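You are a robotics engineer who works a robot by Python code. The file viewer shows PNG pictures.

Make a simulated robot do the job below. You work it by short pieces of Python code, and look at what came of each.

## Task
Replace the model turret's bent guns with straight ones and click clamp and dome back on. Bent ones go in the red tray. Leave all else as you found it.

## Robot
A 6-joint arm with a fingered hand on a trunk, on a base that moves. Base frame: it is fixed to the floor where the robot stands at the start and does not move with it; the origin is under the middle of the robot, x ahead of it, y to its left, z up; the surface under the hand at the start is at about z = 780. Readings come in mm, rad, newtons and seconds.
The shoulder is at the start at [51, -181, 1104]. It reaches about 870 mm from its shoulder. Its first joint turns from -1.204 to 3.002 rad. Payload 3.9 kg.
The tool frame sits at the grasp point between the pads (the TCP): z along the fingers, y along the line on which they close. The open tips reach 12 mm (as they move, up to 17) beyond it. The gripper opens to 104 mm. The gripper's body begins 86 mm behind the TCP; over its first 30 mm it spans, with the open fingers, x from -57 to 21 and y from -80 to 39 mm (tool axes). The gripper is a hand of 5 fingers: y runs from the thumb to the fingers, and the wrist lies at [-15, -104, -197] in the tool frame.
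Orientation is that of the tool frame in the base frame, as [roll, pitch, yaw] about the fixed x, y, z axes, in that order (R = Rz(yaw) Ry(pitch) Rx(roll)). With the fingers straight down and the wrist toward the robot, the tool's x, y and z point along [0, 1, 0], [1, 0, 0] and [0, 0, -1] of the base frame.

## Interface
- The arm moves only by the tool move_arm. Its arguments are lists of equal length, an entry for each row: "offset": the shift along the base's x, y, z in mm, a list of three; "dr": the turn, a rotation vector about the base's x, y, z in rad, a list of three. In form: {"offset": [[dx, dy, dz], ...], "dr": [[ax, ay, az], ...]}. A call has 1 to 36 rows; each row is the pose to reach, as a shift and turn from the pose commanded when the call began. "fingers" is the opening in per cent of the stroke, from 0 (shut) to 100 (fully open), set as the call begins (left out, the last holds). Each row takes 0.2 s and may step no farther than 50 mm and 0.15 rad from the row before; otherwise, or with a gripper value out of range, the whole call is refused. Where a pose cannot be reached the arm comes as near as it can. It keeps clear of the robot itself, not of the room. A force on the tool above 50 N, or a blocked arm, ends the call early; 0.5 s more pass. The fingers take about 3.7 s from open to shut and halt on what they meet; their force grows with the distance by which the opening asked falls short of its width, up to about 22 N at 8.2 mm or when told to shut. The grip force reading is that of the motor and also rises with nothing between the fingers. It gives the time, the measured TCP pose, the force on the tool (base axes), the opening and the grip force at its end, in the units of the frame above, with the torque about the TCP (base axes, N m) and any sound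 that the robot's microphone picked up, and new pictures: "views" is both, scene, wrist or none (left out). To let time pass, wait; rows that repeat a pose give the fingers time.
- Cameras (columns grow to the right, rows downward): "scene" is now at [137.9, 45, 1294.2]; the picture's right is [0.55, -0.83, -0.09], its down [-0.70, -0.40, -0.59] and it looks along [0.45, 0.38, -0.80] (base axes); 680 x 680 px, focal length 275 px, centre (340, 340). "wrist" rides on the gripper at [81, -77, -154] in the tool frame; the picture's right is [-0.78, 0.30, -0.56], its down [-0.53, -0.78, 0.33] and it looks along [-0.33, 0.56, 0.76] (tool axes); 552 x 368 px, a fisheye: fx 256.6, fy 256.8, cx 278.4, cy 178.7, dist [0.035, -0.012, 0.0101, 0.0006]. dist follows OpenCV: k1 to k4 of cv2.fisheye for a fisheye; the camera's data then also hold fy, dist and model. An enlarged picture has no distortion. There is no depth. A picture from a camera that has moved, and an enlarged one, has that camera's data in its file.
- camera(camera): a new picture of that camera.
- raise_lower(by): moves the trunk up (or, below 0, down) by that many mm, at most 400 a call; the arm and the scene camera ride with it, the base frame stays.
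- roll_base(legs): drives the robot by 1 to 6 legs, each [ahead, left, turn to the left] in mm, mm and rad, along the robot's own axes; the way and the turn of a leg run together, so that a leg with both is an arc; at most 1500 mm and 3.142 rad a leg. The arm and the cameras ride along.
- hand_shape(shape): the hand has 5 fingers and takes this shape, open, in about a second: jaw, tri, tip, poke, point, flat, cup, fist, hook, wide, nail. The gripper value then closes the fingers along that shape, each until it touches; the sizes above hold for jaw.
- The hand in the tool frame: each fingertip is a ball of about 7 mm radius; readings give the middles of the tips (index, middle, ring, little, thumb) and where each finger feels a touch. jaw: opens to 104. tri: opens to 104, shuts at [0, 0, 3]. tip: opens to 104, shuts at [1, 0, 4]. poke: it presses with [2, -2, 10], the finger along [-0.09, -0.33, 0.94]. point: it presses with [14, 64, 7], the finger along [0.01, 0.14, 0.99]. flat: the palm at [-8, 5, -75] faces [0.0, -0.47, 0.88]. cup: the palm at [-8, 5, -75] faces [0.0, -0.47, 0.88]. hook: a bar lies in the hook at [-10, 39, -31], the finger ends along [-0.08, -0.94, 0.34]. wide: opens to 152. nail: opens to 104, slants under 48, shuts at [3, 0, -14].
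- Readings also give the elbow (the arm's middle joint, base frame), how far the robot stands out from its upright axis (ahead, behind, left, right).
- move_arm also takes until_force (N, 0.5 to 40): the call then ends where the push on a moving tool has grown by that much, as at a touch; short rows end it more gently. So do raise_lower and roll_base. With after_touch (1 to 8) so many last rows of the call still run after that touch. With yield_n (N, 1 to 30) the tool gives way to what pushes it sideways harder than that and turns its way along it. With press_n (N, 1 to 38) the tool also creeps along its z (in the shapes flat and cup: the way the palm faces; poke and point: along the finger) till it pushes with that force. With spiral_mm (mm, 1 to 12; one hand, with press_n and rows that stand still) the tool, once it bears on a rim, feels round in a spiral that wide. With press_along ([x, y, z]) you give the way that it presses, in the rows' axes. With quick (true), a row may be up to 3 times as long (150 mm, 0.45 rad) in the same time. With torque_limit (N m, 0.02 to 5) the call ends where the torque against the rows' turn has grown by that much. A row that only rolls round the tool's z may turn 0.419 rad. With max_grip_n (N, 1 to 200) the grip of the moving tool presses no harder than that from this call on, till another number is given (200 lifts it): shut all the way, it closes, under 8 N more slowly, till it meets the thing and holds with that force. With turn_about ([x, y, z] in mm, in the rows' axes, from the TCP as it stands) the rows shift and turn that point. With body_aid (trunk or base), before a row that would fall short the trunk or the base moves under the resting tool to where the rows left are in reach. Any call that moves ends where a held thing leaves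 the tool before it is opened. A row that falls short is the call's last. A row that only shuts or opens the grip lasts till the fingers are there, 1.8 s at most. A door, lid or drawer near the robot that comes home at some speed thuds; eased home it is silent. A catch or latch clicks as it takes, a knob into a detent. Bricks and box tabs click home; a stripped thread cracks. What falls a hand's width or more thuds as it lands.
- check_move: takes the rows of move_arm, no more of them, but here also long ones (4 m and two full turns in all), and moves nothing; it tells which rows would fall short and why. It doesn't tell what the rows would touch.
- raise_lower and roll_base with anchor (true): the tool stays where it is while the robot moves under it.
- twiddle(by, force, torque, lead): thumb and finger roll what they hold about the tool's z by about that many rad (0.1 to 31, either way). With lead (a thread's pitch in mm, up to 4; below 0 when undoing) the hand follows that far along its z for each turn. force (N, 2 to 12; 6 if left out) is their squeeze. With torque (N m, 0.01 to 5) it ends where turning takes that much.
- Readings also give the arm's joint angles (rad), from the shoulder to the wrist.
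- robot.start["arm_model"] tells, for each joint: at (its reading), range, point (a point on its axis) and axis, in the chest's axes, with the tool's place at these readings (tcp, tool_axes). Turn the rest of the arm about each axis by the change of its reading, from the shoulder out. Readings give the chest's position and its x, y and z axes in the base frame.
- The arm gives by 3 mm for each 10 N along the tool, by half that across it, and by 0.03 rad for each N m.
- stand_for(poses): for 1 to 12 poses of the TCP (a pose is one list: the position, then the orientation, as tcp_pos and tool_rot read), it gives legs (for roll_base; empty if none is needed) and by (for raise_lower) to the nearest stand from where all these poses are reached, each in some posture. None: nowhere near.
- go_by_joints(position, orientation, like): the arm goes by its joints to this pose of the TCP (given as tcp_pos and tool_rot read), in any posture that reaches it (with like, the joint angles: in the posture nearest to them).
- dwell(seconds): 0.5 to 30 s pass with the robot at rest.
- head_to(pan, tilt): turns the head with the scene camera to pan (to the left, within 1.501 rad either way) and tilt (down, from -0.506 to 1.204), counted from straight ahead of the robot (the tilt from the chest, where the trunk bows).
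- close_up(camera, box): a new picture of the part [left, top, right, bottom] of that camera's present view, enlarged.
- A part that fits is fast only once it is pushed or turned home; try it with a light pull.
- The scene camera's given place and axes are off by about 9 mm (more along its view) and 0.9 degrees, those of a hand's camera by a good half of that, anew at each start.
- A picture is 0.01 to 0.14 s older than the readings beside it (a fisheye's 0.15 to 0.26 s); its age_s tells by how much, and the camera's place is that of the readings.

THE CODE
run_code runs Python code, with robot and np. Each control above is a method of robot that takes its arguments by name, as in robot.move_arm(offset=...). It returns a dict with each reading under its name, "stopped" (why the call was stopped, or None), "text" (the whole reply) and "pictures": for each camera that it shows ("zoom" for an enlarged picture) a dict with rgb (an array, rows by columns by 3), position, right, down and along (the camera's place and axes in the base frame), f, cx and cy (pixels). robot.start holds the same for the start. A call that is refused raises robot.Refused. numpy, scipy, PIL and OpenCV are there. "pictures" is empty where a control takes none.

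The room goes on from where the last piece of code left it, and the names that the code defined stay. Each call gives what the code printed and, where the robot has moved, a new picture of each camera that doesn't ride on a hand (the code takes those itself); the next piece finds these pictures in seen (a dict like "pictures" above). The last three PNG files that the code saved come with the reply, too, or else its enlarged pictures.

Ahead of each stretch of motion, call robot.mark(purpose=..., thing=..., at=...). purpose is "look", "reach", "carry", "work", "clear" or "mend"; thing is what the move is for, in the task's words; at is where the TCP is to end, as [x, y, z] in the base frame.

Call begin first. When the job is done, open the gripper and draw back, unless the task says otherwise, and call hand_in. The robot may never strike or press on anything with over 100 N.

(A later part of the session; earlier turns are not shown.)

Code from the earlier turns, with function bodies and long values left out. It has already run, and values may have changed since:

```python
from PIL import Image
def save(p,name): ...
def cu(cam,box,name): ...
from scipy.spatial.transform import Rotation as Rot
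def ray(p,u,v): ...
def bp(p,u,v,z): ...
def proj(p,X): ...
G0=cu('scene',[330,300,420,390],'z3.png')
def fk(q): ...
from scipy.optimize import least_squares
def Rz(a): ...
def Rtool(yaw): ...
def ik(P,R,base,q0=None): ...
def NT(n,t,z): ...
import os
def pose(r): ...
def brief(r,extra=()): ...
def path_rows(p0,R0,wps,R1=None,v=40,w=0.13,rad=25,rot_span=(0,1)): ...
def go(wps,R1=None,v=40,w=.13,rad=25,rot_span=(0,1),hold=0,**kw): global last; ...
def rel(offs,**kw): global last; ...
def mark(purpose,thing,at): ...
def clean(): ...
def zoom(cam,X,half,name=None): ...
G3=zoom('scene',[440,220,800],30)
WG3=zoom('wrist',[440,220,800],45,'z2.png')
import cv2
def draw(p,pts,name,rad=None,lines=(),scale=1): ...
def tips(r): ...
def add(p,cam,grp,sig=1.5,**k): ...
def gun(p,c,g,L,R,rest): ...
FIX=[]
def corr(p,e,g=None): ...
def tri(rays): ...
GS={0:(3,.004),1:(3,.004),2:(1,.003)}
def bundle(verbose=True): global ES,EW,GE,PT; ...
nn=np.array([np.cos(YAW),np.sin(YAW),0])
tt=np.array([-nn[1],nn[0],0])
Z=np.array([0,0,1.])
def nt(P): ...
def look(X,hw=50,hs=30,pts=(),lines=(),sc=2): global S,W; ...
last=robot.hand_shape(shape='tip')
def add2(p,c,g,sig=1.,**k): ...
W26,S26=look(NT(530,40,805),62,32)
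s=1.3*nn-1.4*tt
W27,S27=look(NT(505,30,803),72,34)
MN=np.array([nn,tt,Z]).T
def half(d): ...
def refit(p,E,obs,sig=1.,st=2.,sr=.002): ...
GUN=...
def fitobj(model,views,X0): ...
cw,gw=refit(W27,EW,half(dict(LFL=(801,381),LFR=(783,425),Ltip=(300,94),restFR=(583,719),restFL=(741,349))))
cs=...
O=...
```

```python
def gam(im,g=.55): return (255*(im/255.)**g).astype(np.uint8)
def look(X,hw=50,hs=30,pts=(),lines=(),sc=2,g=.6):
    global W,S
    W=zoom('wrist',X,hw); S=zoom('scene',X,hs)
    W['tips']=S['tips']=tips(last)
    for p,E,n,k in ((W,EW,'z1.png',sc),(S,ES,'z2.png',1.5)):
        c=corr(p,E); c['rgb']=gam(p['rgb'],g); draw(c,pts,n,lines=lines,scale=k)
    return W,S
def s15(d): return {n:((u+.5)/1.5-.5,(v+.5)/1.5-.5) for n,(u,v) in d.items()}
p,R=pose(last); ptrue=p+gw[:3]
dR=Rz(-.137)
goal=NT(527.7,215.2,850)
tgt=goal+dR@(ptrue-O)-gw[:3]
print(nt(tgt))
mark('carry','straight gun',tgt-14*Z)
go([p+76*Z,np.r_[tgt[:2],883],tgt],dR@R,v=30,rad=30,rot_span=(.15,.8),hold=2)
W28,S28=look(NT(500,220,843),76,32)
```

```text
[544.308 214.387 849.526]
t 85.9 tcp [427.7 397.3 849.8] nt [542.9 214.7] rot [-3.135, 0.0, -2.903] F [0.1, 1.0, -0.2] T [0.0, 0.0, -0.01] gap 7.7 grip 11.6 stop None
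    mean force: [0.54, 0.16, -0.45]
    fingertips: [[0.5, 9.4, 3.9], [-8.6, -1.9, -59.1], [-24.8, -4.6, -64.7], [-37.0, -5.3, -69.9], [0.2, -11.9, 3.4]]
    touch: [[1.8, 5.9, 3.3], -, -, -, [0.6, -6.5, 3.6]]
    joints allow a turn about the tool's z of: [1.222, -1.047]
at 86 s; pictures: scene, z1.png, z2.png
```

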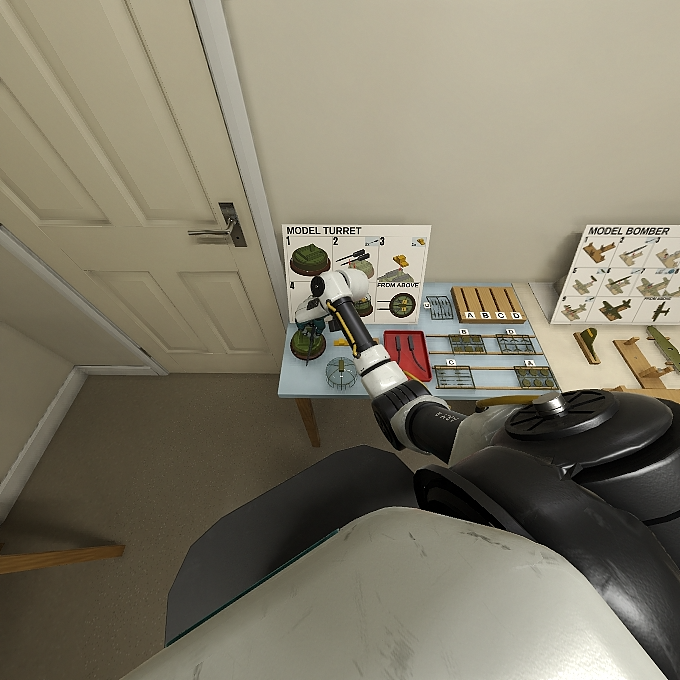

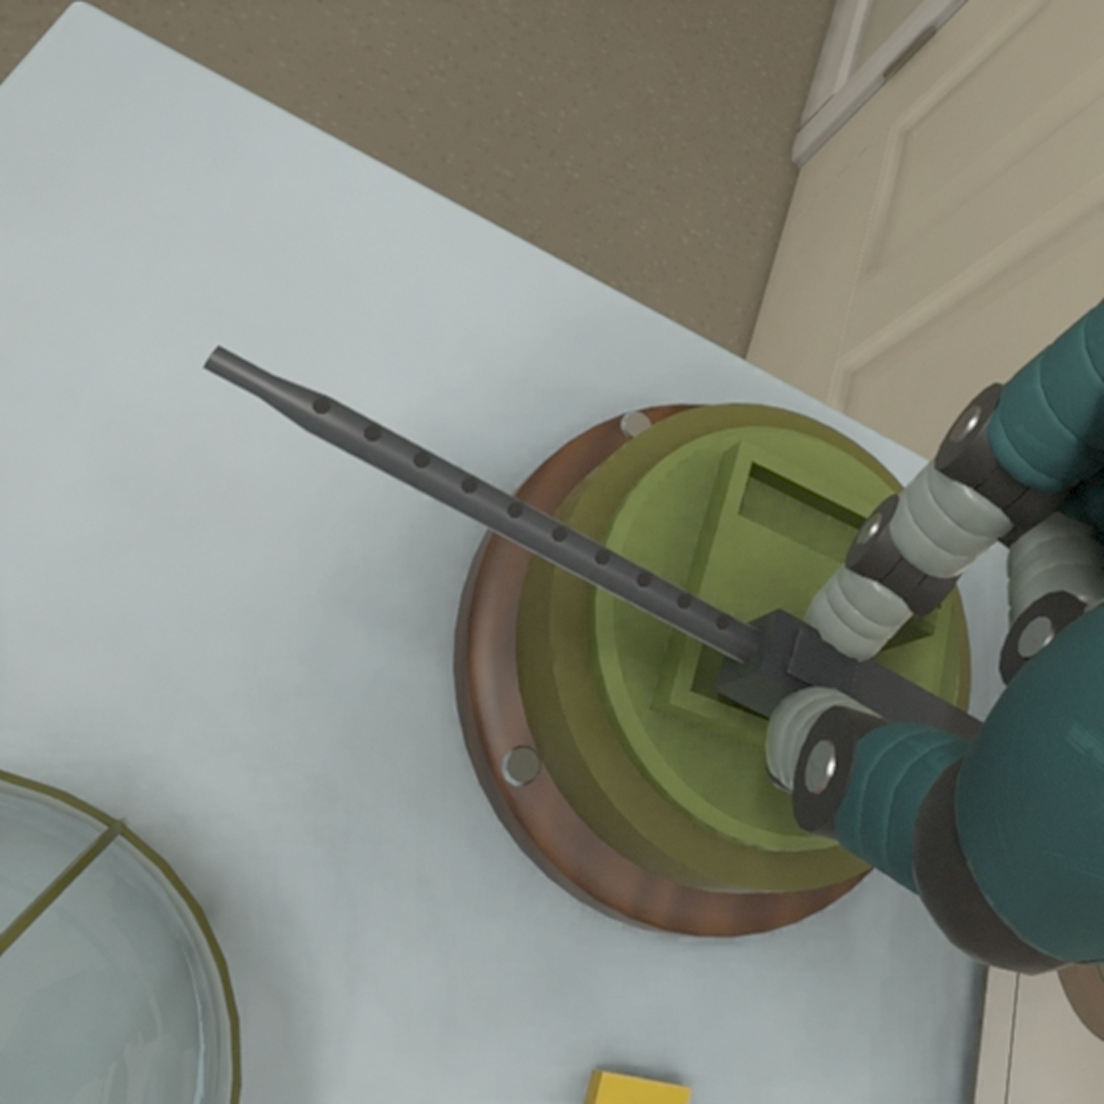

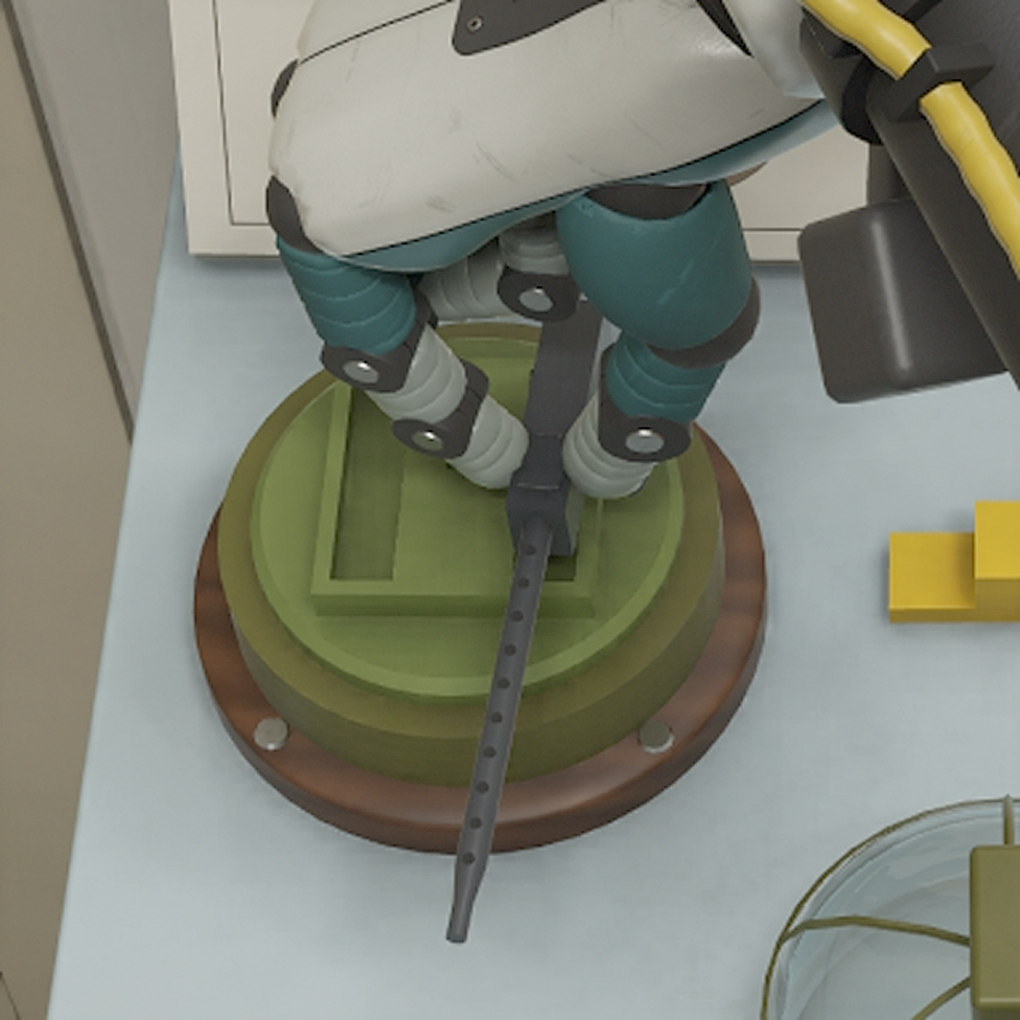

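```python
W29,S29=look(NT(535,222,838),34,16,g=.5)
```

```text
at 86 s; pictures: z1.png, z2.png
```

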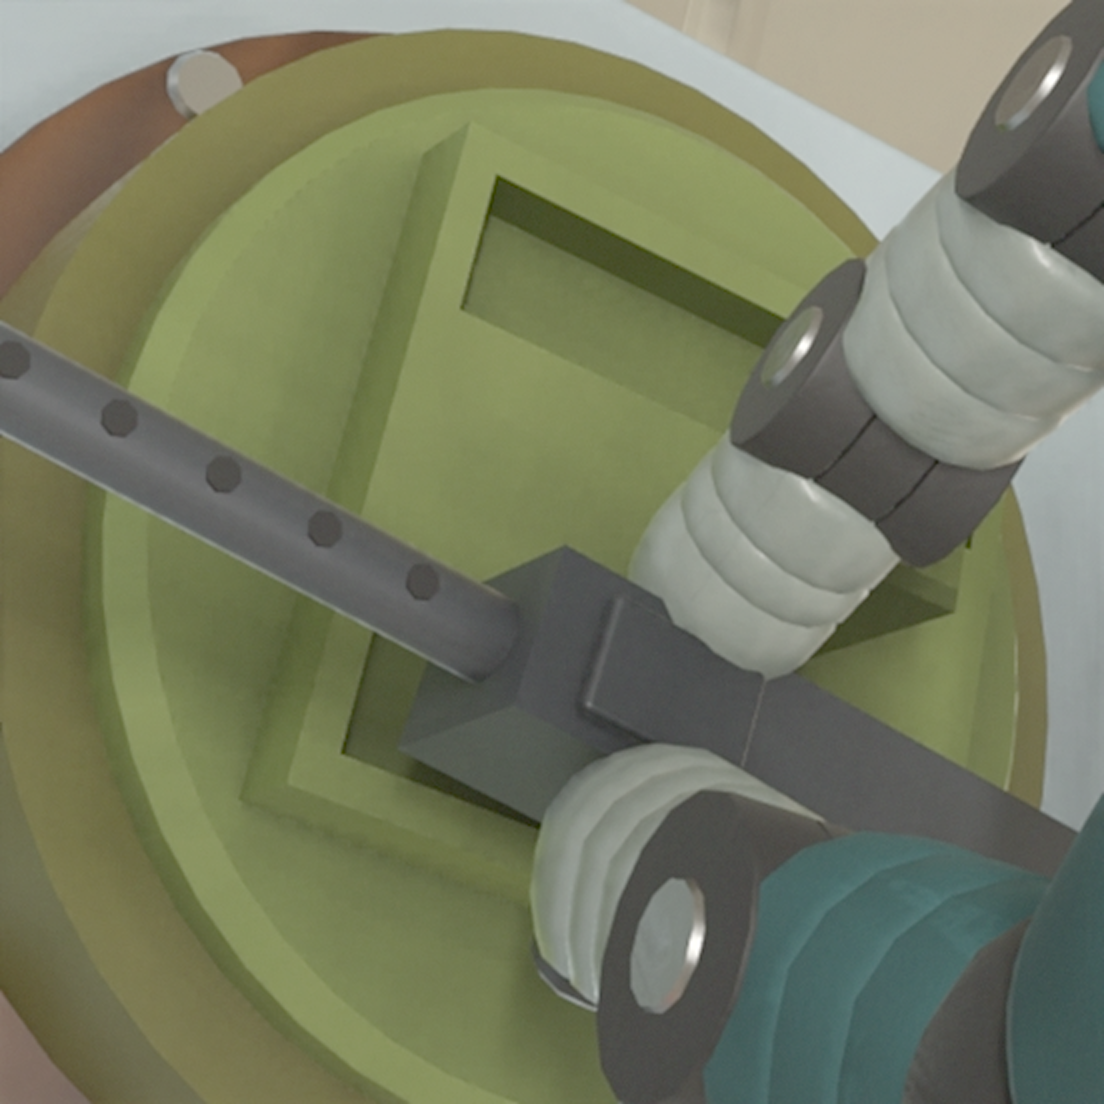

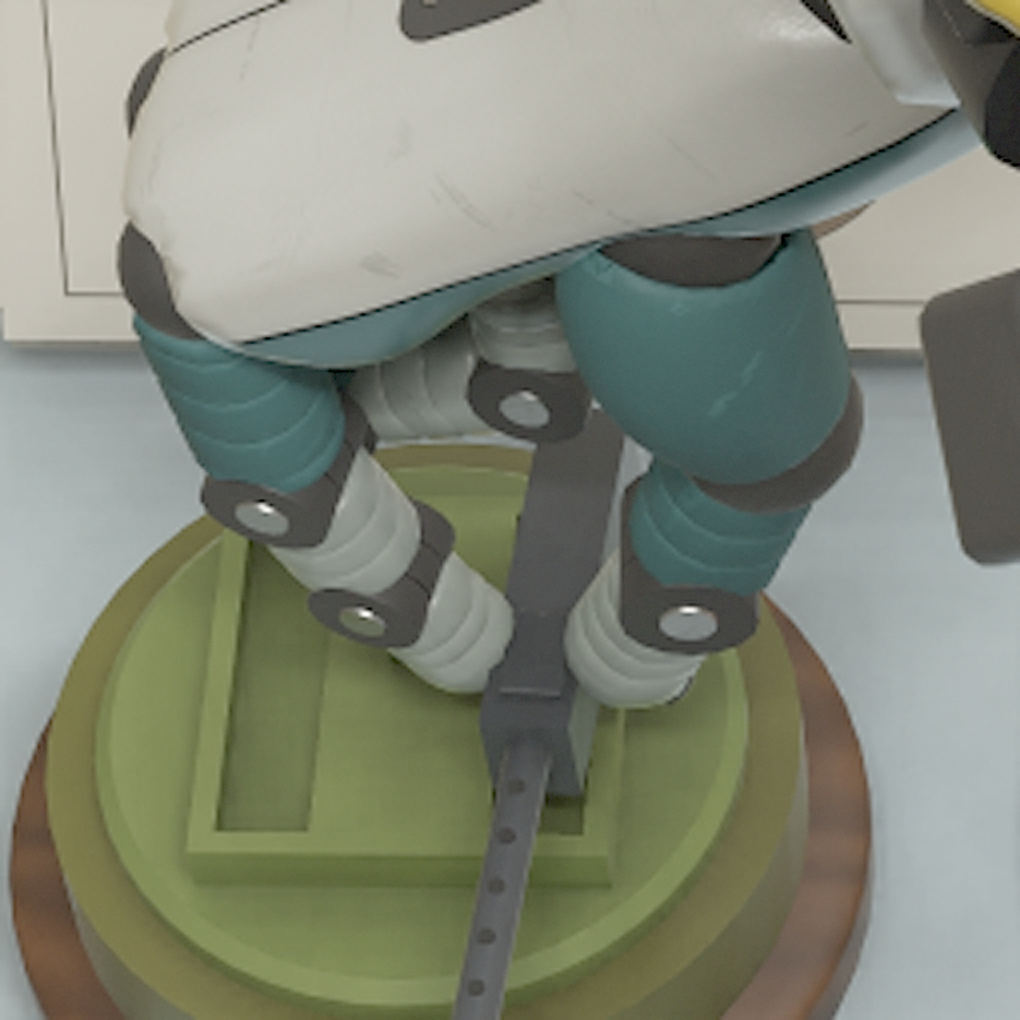

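```python
def conv(a,b,d):
    out={}
    for n,(u,v) in d.items():
        out[n]=((u-a['cx'])/a['f']*b['f']+b['cx'],(v-a['cy'])/a['f']*b['f']+b['cy'])
    return out
ow=half(dict(saFL=(497,175),saFR=(461,310),sbFR=(342,754),kFL=(470,122),kFR=(287,784),scL=(206,82))); ow.update(conv(W28,W29,half(dict(scR=(521,765)))))
os_=s15(dict(saFL=(217,830),saFR=(309,831),sbFR=(583,834),kFL=(187,850),kFR=(607,856))); os_.update(conv(S28,S29,s15(dict(scL=(270,733),scR=(655,737)))))
cw,gw=refit(W29,EW,ow); cs,gs=refit(S29,ES,os_,1.5,st=1)
gwo=half(dict(FL=(566,545),FR=(519,704),fr=(398,750))); gwo.update(conv(W28,W29,half(dict(tip=(211,356)))))
gso=s15(dict(FL=(481,735),FR=(568,737),fr=(584,796))); gso.update(conv(S28,S29,s15(dict(tip=(456,936)))))
O,RO=fitobj(GUN,[(cw,gwo,1),(cs,gso,1.5)],NT(527,215,850))
def gunlines(O,RO):
    P={k:O+RO@np.array(v) for k,v in GUN.items()}; P['ax']=O+RO@np.array([0,0,-5.6])
    return [(P[a],P[b]) for a,b in (('FL','FR'),('FR','BR'),('BR','BL'),('BL','FL'),('FR','fr'),('FL','fl'),('fl','fr'),('fr','br'),('ax','tip'))]
def show(c,lines,name,sc,g=.55):
    c=dict(c); c['rgb']=gam(c['rgb'],g); draw(c,[],name,lines=lines,scale=sc)
show(cw,gunlines(O,RO),'z1.png',2); show(cs,gunlines(O,RO),'z2.png',1.5)
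```

```text
cam shift [ 0.844 -0.925 -0.092] [-0.21  -0.441 -0.061] res 0.9752999454389624
cam shift [-0.172 -0.132  0.194] [-0.636 -0.21   0.384] res 1.2531377158117418
obj [527.516 213.95  849.91 ] rot(n,t,z) [-0.017 -0.007 -0.102] sd [0.087 0.137 0.232 0.009 0.006 0.003] 
 res [ 0.824 -2.477 -2.016 -1.784 -4.43  -0.751  2.128  0.956  1.545 -7.03
  2.841 -4.552  1.455  1.911  2.199  1.537]
at 86 s; pictures: z1.png, z2.png
```

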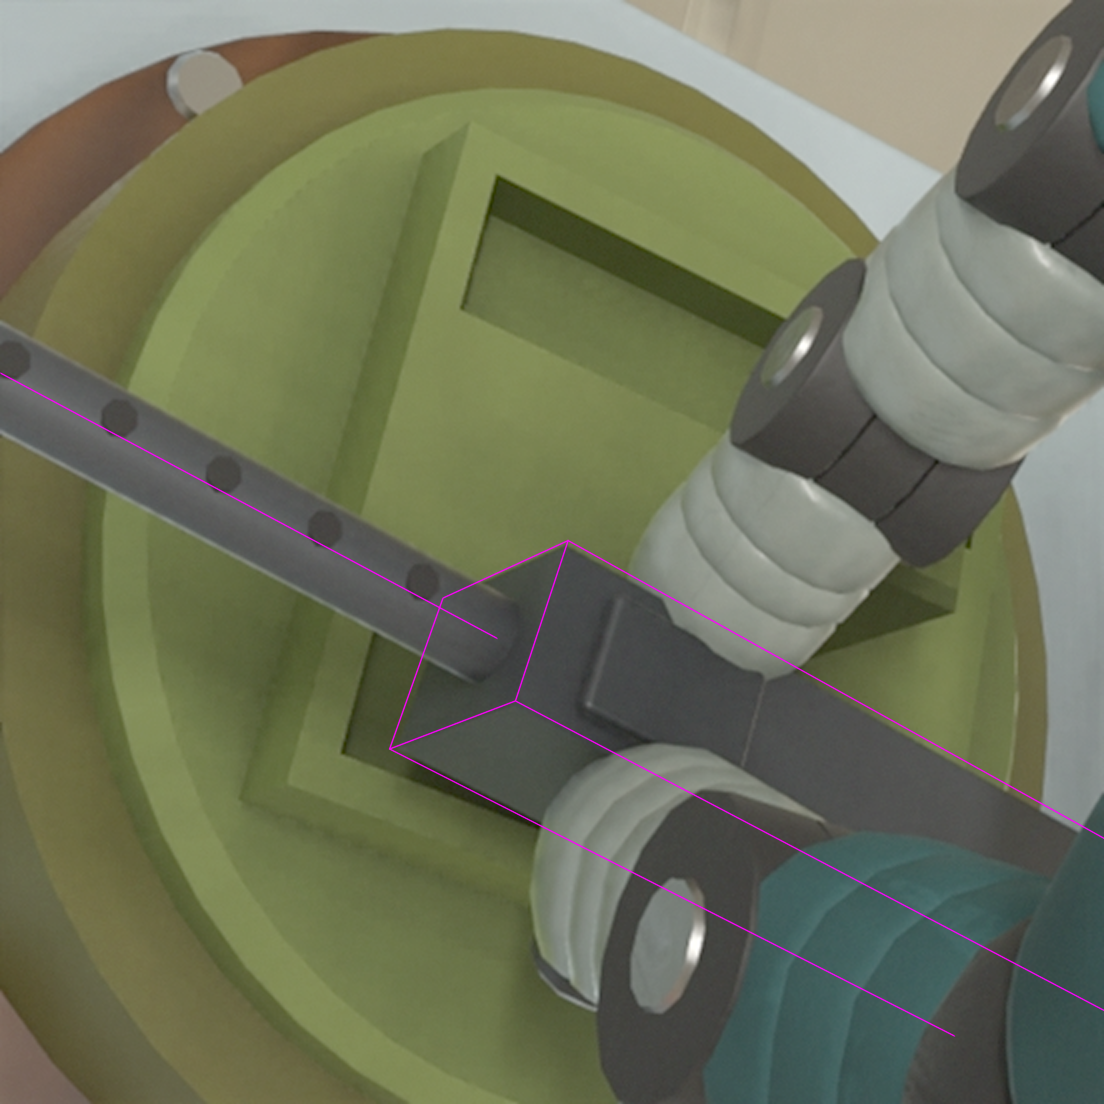

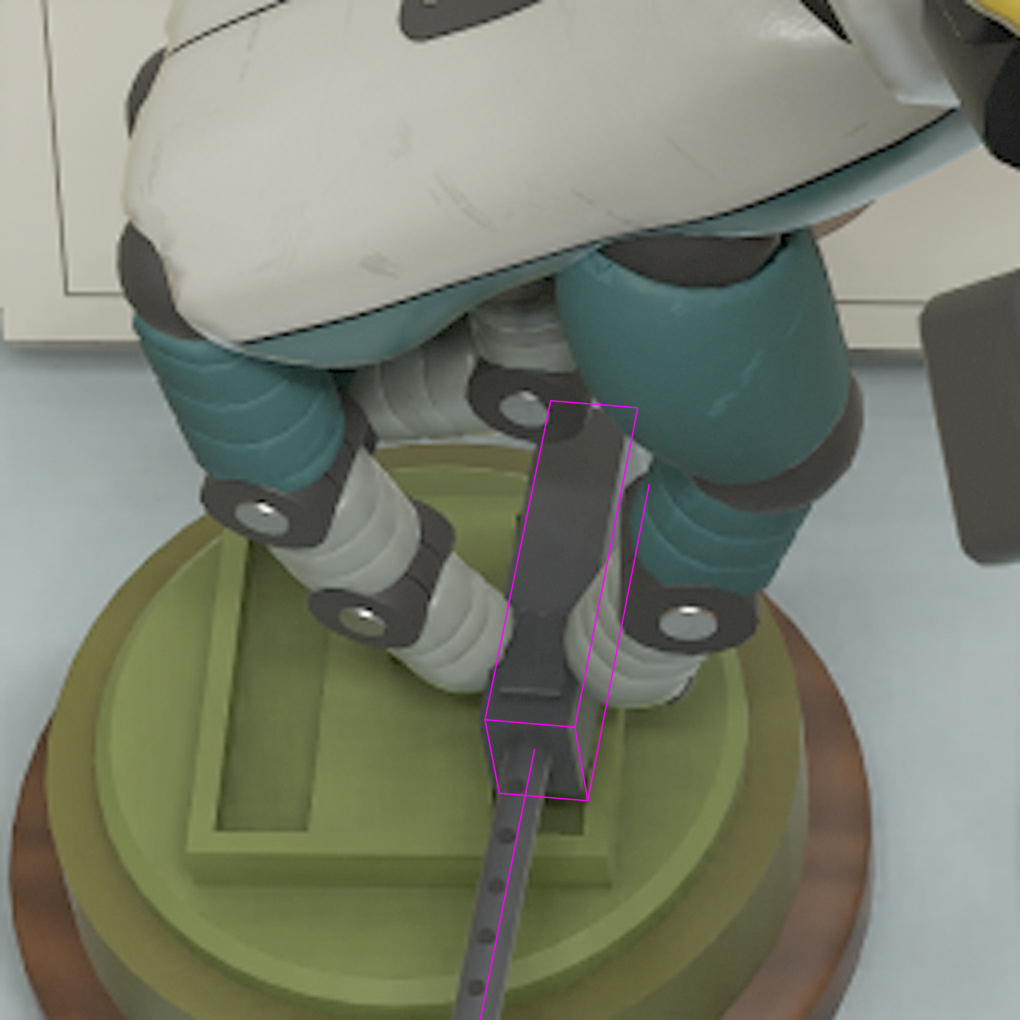

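```python
from scipy.ndimage import map_coordinates, gaussian_filter
def projN(c,X):
    D=np.atleast_2d(X)-c['position']; z=D@c['along']
    return np.c_[c['cx']+c['f']*(D@c['right'])/z,c['cy']+c['f']*(D@c['down'])/z]
def prep(c): return gaussian_filter((c['rgb']/255.)**.5,(.7,.7,0))
def samples(c,O,RO,edges):
    # edges: (A,B,n,radius) in object axes; radius!=0 -> cylinder silhouette
    P=[];N=[];I=[]
    for i,(A,B,n,r) in enumerate(edges):
        A=O+RO@np.array(A,float); B=O+RO@np.array(B,float); X=A+np.linspace(0,1,n)[:,None]*(B-A)
        if r:
            s=np.cross(B-A,A-c['position']); X=X+r*s/np.linalg.norm(s)
        q=projN(c,X); d=q[-1]-q[0]; d/=np.linalg.norm(d)
        P.append(q); N.append(np.tile([-d[1],d[0]],(n,1))); I+=[i]*n
    return np.vstack(P),np.vstack(N),np.array(I)
def search(im,P,N,k,thr=.006):
    s=np.arange(-k-1,k+1.01,.25); Q=P[:,None,:]+s[None,:,None]*N[:,None,:]
    V=np.stack([map_coordinates(im[...,j],[Q[...,1],Q[...,0]],order=1,mode='nearest') for j in range(3)],-1)
    G=np.linalg.norm(V[:,4:]-V[:,:-4],axis=-1); sm=s[2:-2]
    j=np.argmax(G*np.exp(-.5*(sm/(k*1.2))**2),1); g=G[np.arange(len(P)),j]
    ok=(g>thr)&(j>0)&(j<len(sm)-1)&(P[:,0]>3)&(P[:,1]>3)&(P[:,0]<im.shape[1]-4)&(P[:,1]<im.shape[0]-4)
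    return P+sm[j,None]*N,ok
def edgefit(views,O,RO,ks=(7,4,2.5),par0=(),psig=(),rsig=.3,names=None,pts=()):
    # views: (cam, edges or function(par)->edges, sigma)
    ims=[prep(v[0]) for v in views]; x=np.r_[O,Rot.from_matrix(MN.T@RO).as_rotvec(),par0]
    def ed(v,x): return v[1](x[6:]) if callable(v[1]) else v[1]
    def PR(x): return x[:3],MN@Rot.from_rotvec(x[3:6]).as_matrix()
    for k in ks:
        M=[]
        for v,im in zip(views,ims):
            P,N,I=samples(v[0],*PR(x),ed(v,x)); Q,ok=search(im,P,N,k); M.append((Q,N,ok,I))
        def f(x):
            r=[(np.sum((samples(v[0],*PR(x),ed(v,x))[0]-Q)*N,1)/v[2])[ok] for v,(Q,N,ok,I) in zip(views,M)]
            o,R=PR(x)
            r+=[(proj(c,o+R@np.array(m,float))-uv)/sg for c,m,uv,sg in pts]
            return np.r_[np.concatenate(r),x[3:6]/rsig,(x[6:]-par0)/psig]
        s=least_squares(f,x,loss='cauchy',x_scale='jac'); x=s.x
    sd=np.sqrt(np.diag(np.linalg.inv(s.jac.T@s.jac)))
    print('obj',nt(x[:3]),'rot(n,t,z)',x[3:6],'par',x[6:],'sd',sd)
    for j,(v,(Q,N,ok,I)) in enumerate(zip(views,M)):
        P=samples(v[0],*PR(x),ed(v,x))[0]; r=np.sum((P-Q)*N,1)
        print('  view',j,[(round(float(np.median(r[ok&(I==i)])),1) if (ok&(I==i)).any() else None) for i in range(I.max()+1)])
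        if names and names[j]:
            sc=2 if v[0]['rgb'].shape[0]<600 else 1.5
            im=cv2.resize(gam(v[0]['rgb']),None,fx=sc,fy=sc,interpolation=cv2.INTER_CUBIC)
            for a,o_,rr in zip(P,ok,r): cv2.circle(im,tuple(int(((t+.5)*sc-.5)*16) for t in a),24,(0,255,255) if o_ and abs(rr)<1.2 else (255,0,0),-1,cv2.LINE_AA,4)
            Image.fromarray(im).save(names[j])
    return (*PR(x),x[6:])
GP=np.array([16.,5.6,2.9,85.6])  # height, axis depth, barrel radius, barrel length
def gedges(kind,par=None):
    H,a,r,L=GP if par is None or len(par)==0 else par
    bar=[((-66,0,-a),(-5,0,-a),20,r),((-66,0,-a),(-5,0,-a),20,-r)]
    if kind=='w': return bar+[((.5,5.5,0),(4,5.5,0),4,0),((22,5.5,0),(40,5.5,0),10,0),((0,5.5,-.7),(0,5.5,-8),6,0),((0,-5,-H),(0,-.5,-H),6,0),((.5,-5.5,-H),(8,-5.5,-H),6,0),((0,-5.5,-1),(0,-5.5,1-H),8,0),((0,-4.5,0),(0,4.5,0),6,0)]
    if kind=='wt': return bar+[((-L,-.8,-a),(-L,.8,-a),4,0)]
    if kind=='s': return bar+[((26,5.5,0),(40,5.5,0),8,0),((0,-5.5,-3),(0,-5.5,1-H),6,0)]
    if kind=='st': return bar
    if kind=='sfull': return bar+[((1,5.5,0),(47,5.5,0),14,0),((1,-5.5,0),(47,-5.5,0),14,0),((48,-4.5,0),(48,4.5,0),6,0),((0,-5.2,-H),(0,-3.5,-H),3,0),((0,5.2,-H),(0,3.5,-H),3,0),((0,-4.5,0),(0,4.5,0),6,0)]
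# sizes from the gun as it lay level on the rest
c26=corr(W26,EW,GE[26])
_,_,par=edgefit([(c26,lambda q:gedges('w',q),.6),(corr(G3,ES,GE[3]),lambda q:gedges('sfull',q),.6),(corr(G0,ES,GE[0]),lambda q:gedges('sfull',q),.6),(corr(WG3,EW,GE[4]),lambda q:gedges('wt',q),.6)],NT(524.5,28.1,806.5),MN,ks=(3,2),par0=GP,psig=[1,1,.5,1],rsig=np.array([.003,.003,.1]),names=['z1.png',None,'z2.png',None])
```

```text
obj [524.712  28.306 806.404] rot(n,t,z) [-0.02   0.001 -0.004] par [14.61   5.474  2.67  86.089] sd [0.072 0.032 0.112 0.007 0.002 0.001 0.122 0.159 0.018 0.161]
  view 0 [-0.2, -0.1, -0.4, -0.5, -0.3, 0.6, -0.1, 0.1, 0.9]
  view 1 [0.2, 0.1, 0.2, -0.1, -0.0, -0.0, 0.0, -0.2]
  view 2 [0.5, 0.2, 0.3, 0.2, -0.3, -0.3, 0.5, -0.1]
  view 3 [-0.5, -0.4, 0.1]
at 86 s; pictures: z1.png, z2.png
```

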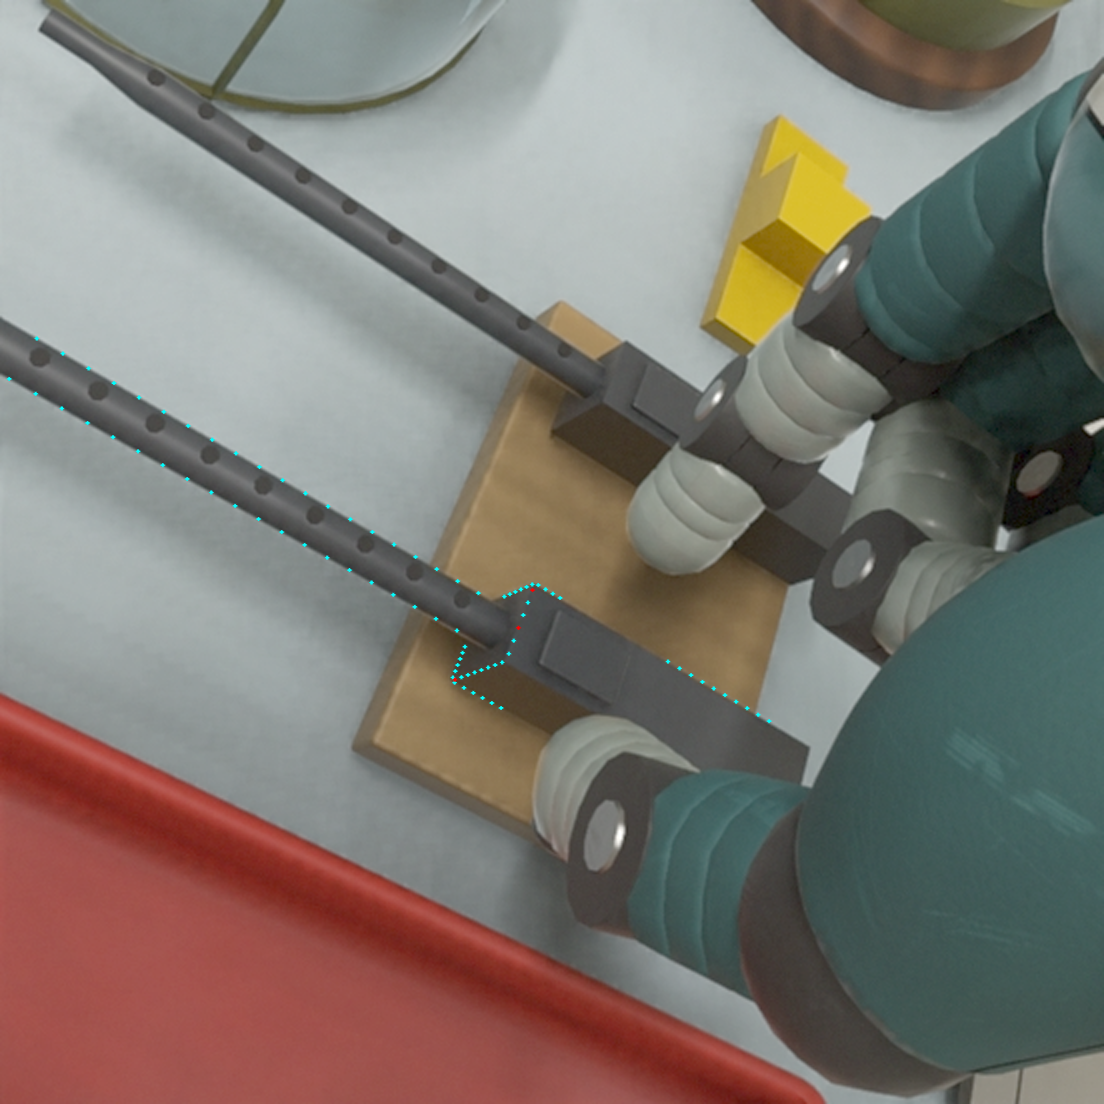

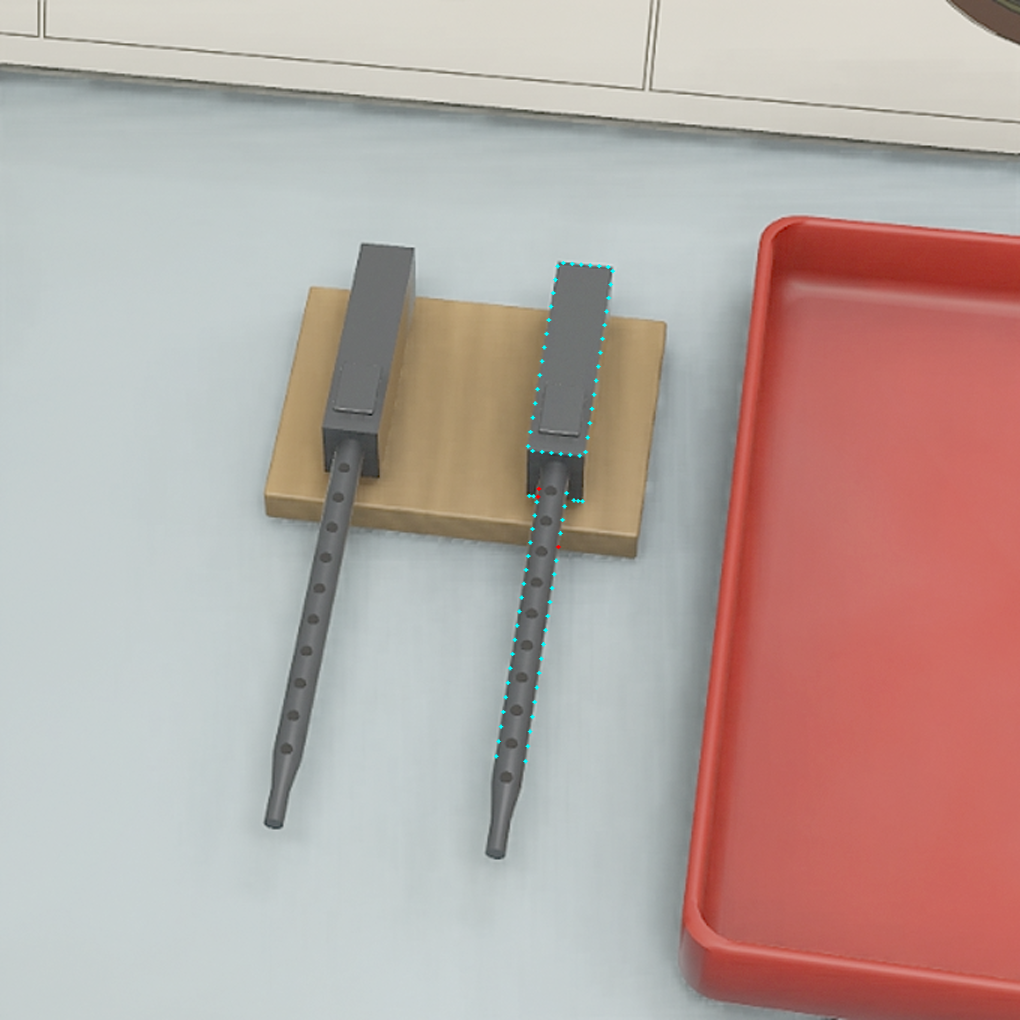

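```python
GP=np.array([14.9,5.4,2.67,86.]); 
for k in ('fr','fl','br','bl'): GUN[k]=GUN[k][:2]+(-14.9,)
cw2=corr(W28,EW,gw); cs2=corr(S28,ES,gs)
O,RO,_=edgefit([(cw,gedges('w'),.8),(cw2,gedges('wt'),.6),(cs,gedges('s'),1.2),(cs2,gedges('st'),.6)],O,RO,names=['z1.png',None,'z2.png','z3.png'])
```

```text
obj [529.246 215.204 846.263] rot(n,t,z) [-0.048  0.01  -0.096] par [] sd [0.066 0.09  0.145 0.006 0.004 0.002]
  view 0 [-0.2, -0.3, 0.6, 0.0, -0.3, 0.0, 0.1, 0.5, -0.1]
  view 1 [0.0, 0.0, 0.6]
  view 2 [0.2, -0.7, 0.3, 0.4]
  view 3 [1.0, -0.3]
at 86 s; pictures: z1.png, z2.png, z3.png
```

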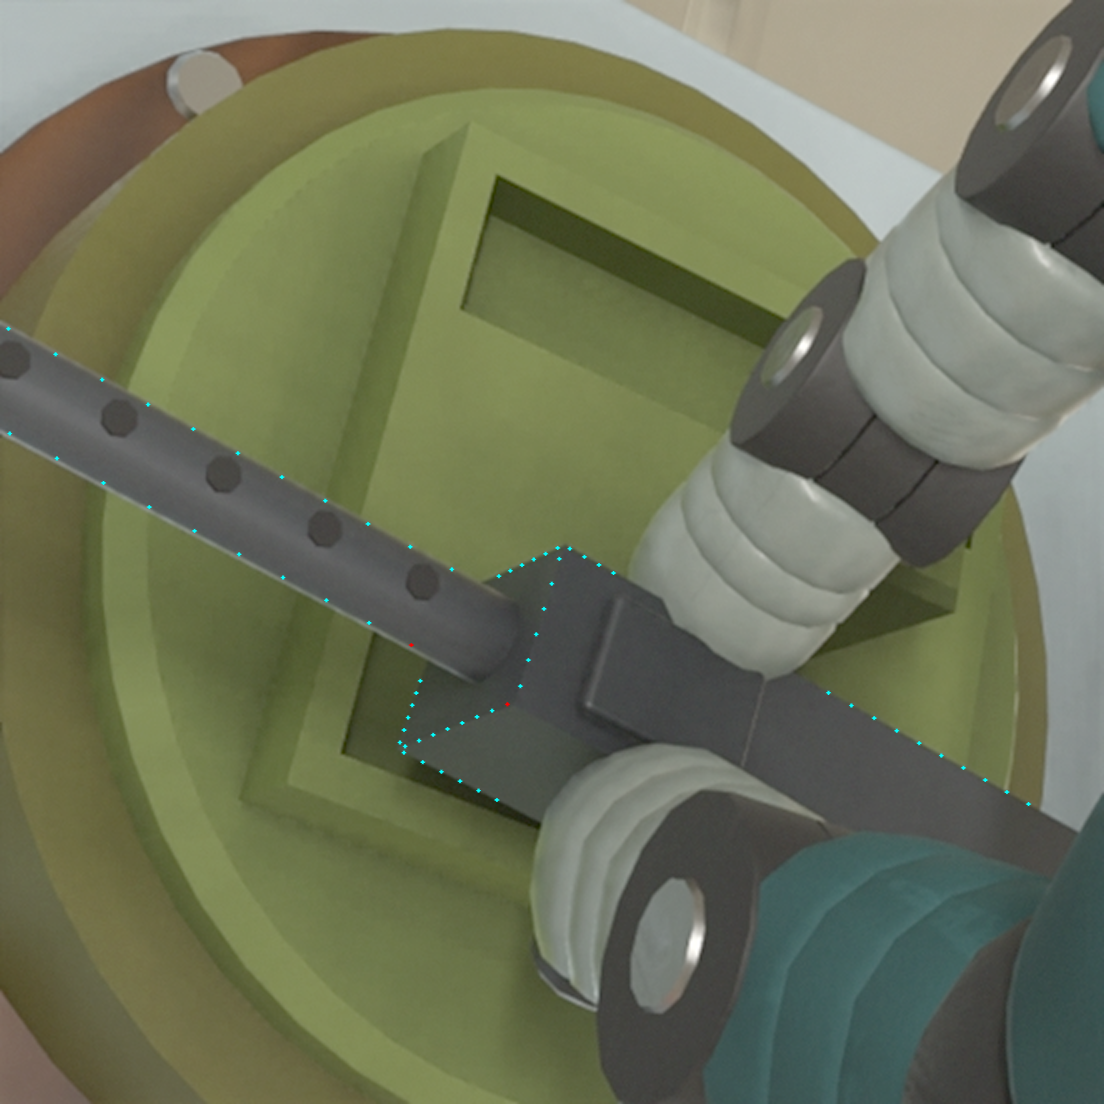

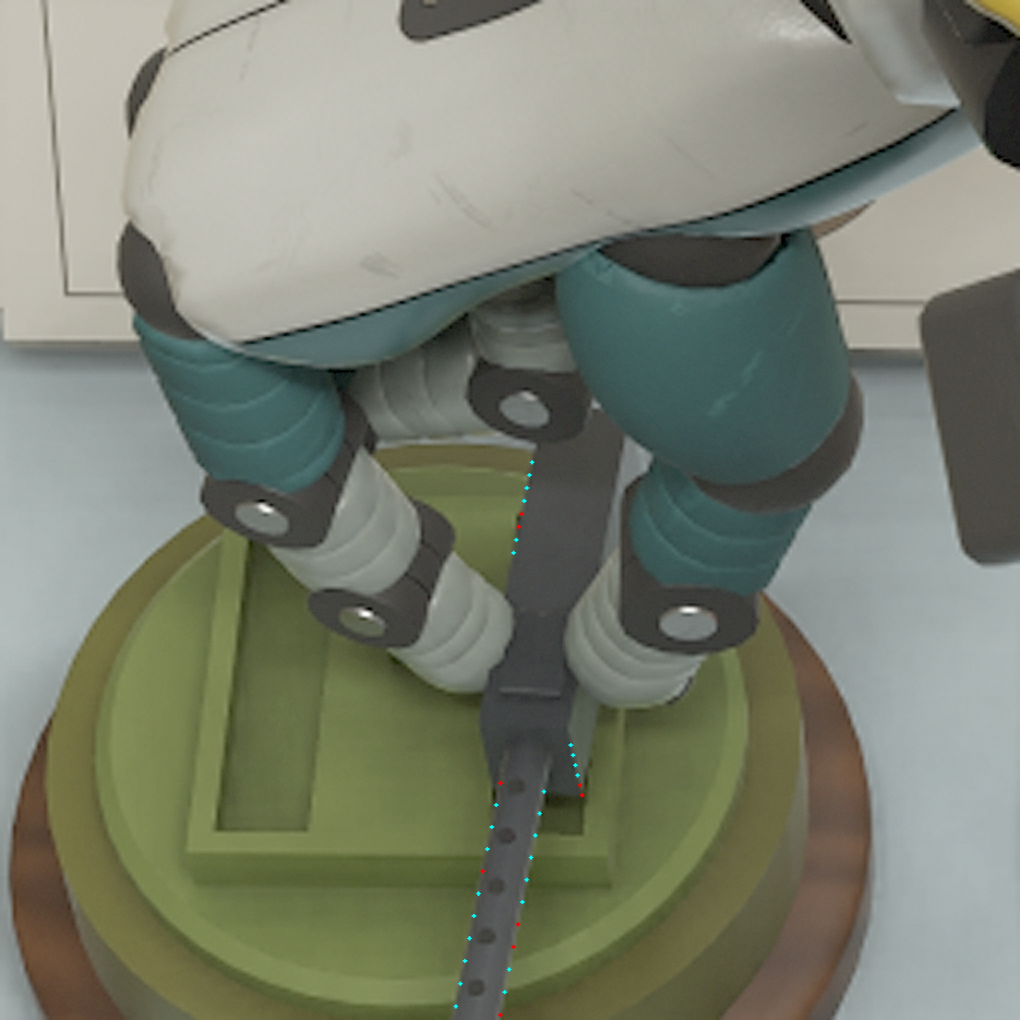

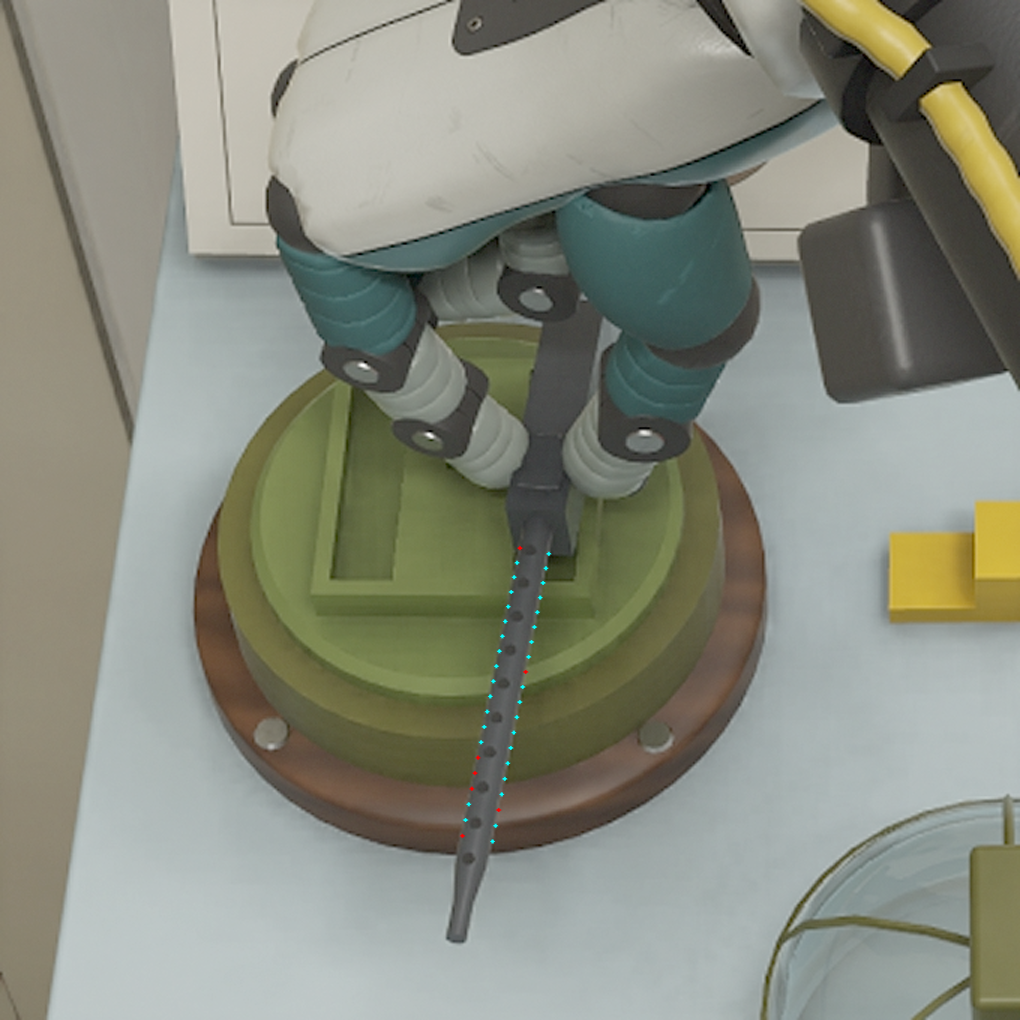

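```python
O28,RO28=O.copy(),RO.copy()
cw27,gw27=refit(W27,EW,half(dict(LFL=(801,381),LFR=(783,425),Ltip=(300,94),restFR=(583,719),restFL=(741,349))))
cs27,gs27=refit(S27,ES,dict(LBL=(188,230),LBR=(223,230),LFL=(191,360),LFR=(227,360),Ltip=(217,624),restBL=(149,257),restFL=(151,404),restFR=(393,406)),st=1)
O27,RO27,_=edgefit([(cw27,gedges('w')+gedges('wt')[2:],.6),(cs27,gedges('st'),.6)],NT(524.2,24.4,806.5),MN@Rot.from_rotvec([-.05,.04,.137]).as_matrix())
print('in hand 27',W27['R'].T@(O27-W27['tcp']-gw27[:3]),' 28',W29['R'].T@(O28-W29['tcp']-gw[:3]))
tp=[x+gw[:3] for x in W29['tips']]
draw(cw,[tp[0],tp[4]],'z1.png',7,scale=2); draw(cs,[tp[0],tp[4]],'z2.png',7,scale=1.5); os.remove('z3.png')
```

```text
cam shift [ 0.961 -0.734 -0.686] [-0.347 -0.338  1.209] res 1.7078051713809828
cam shift [-0.359 -0.172  0.119] [-0.604 -0.166  0.831] res 1.033472705519074
obj [524.233  24.456 807.556] rot(n,t,z) [-0.153  0.086  0.149] par [] sd [0.062 0.093 0.118 0.015 0.003 0.002]
  view 0 [-0.2, 0.2, -0.5, -0.1, -0.3, -0.4, -0.1, -1.1, 1.3, -0.1]
  view 1 [-0.1, 0.0]
in hand 27 [16.847 -0.374 -0.742]  28 [14.52  -0.449  3.448]
at 86 s; pictures: z1.png, z2.png
```

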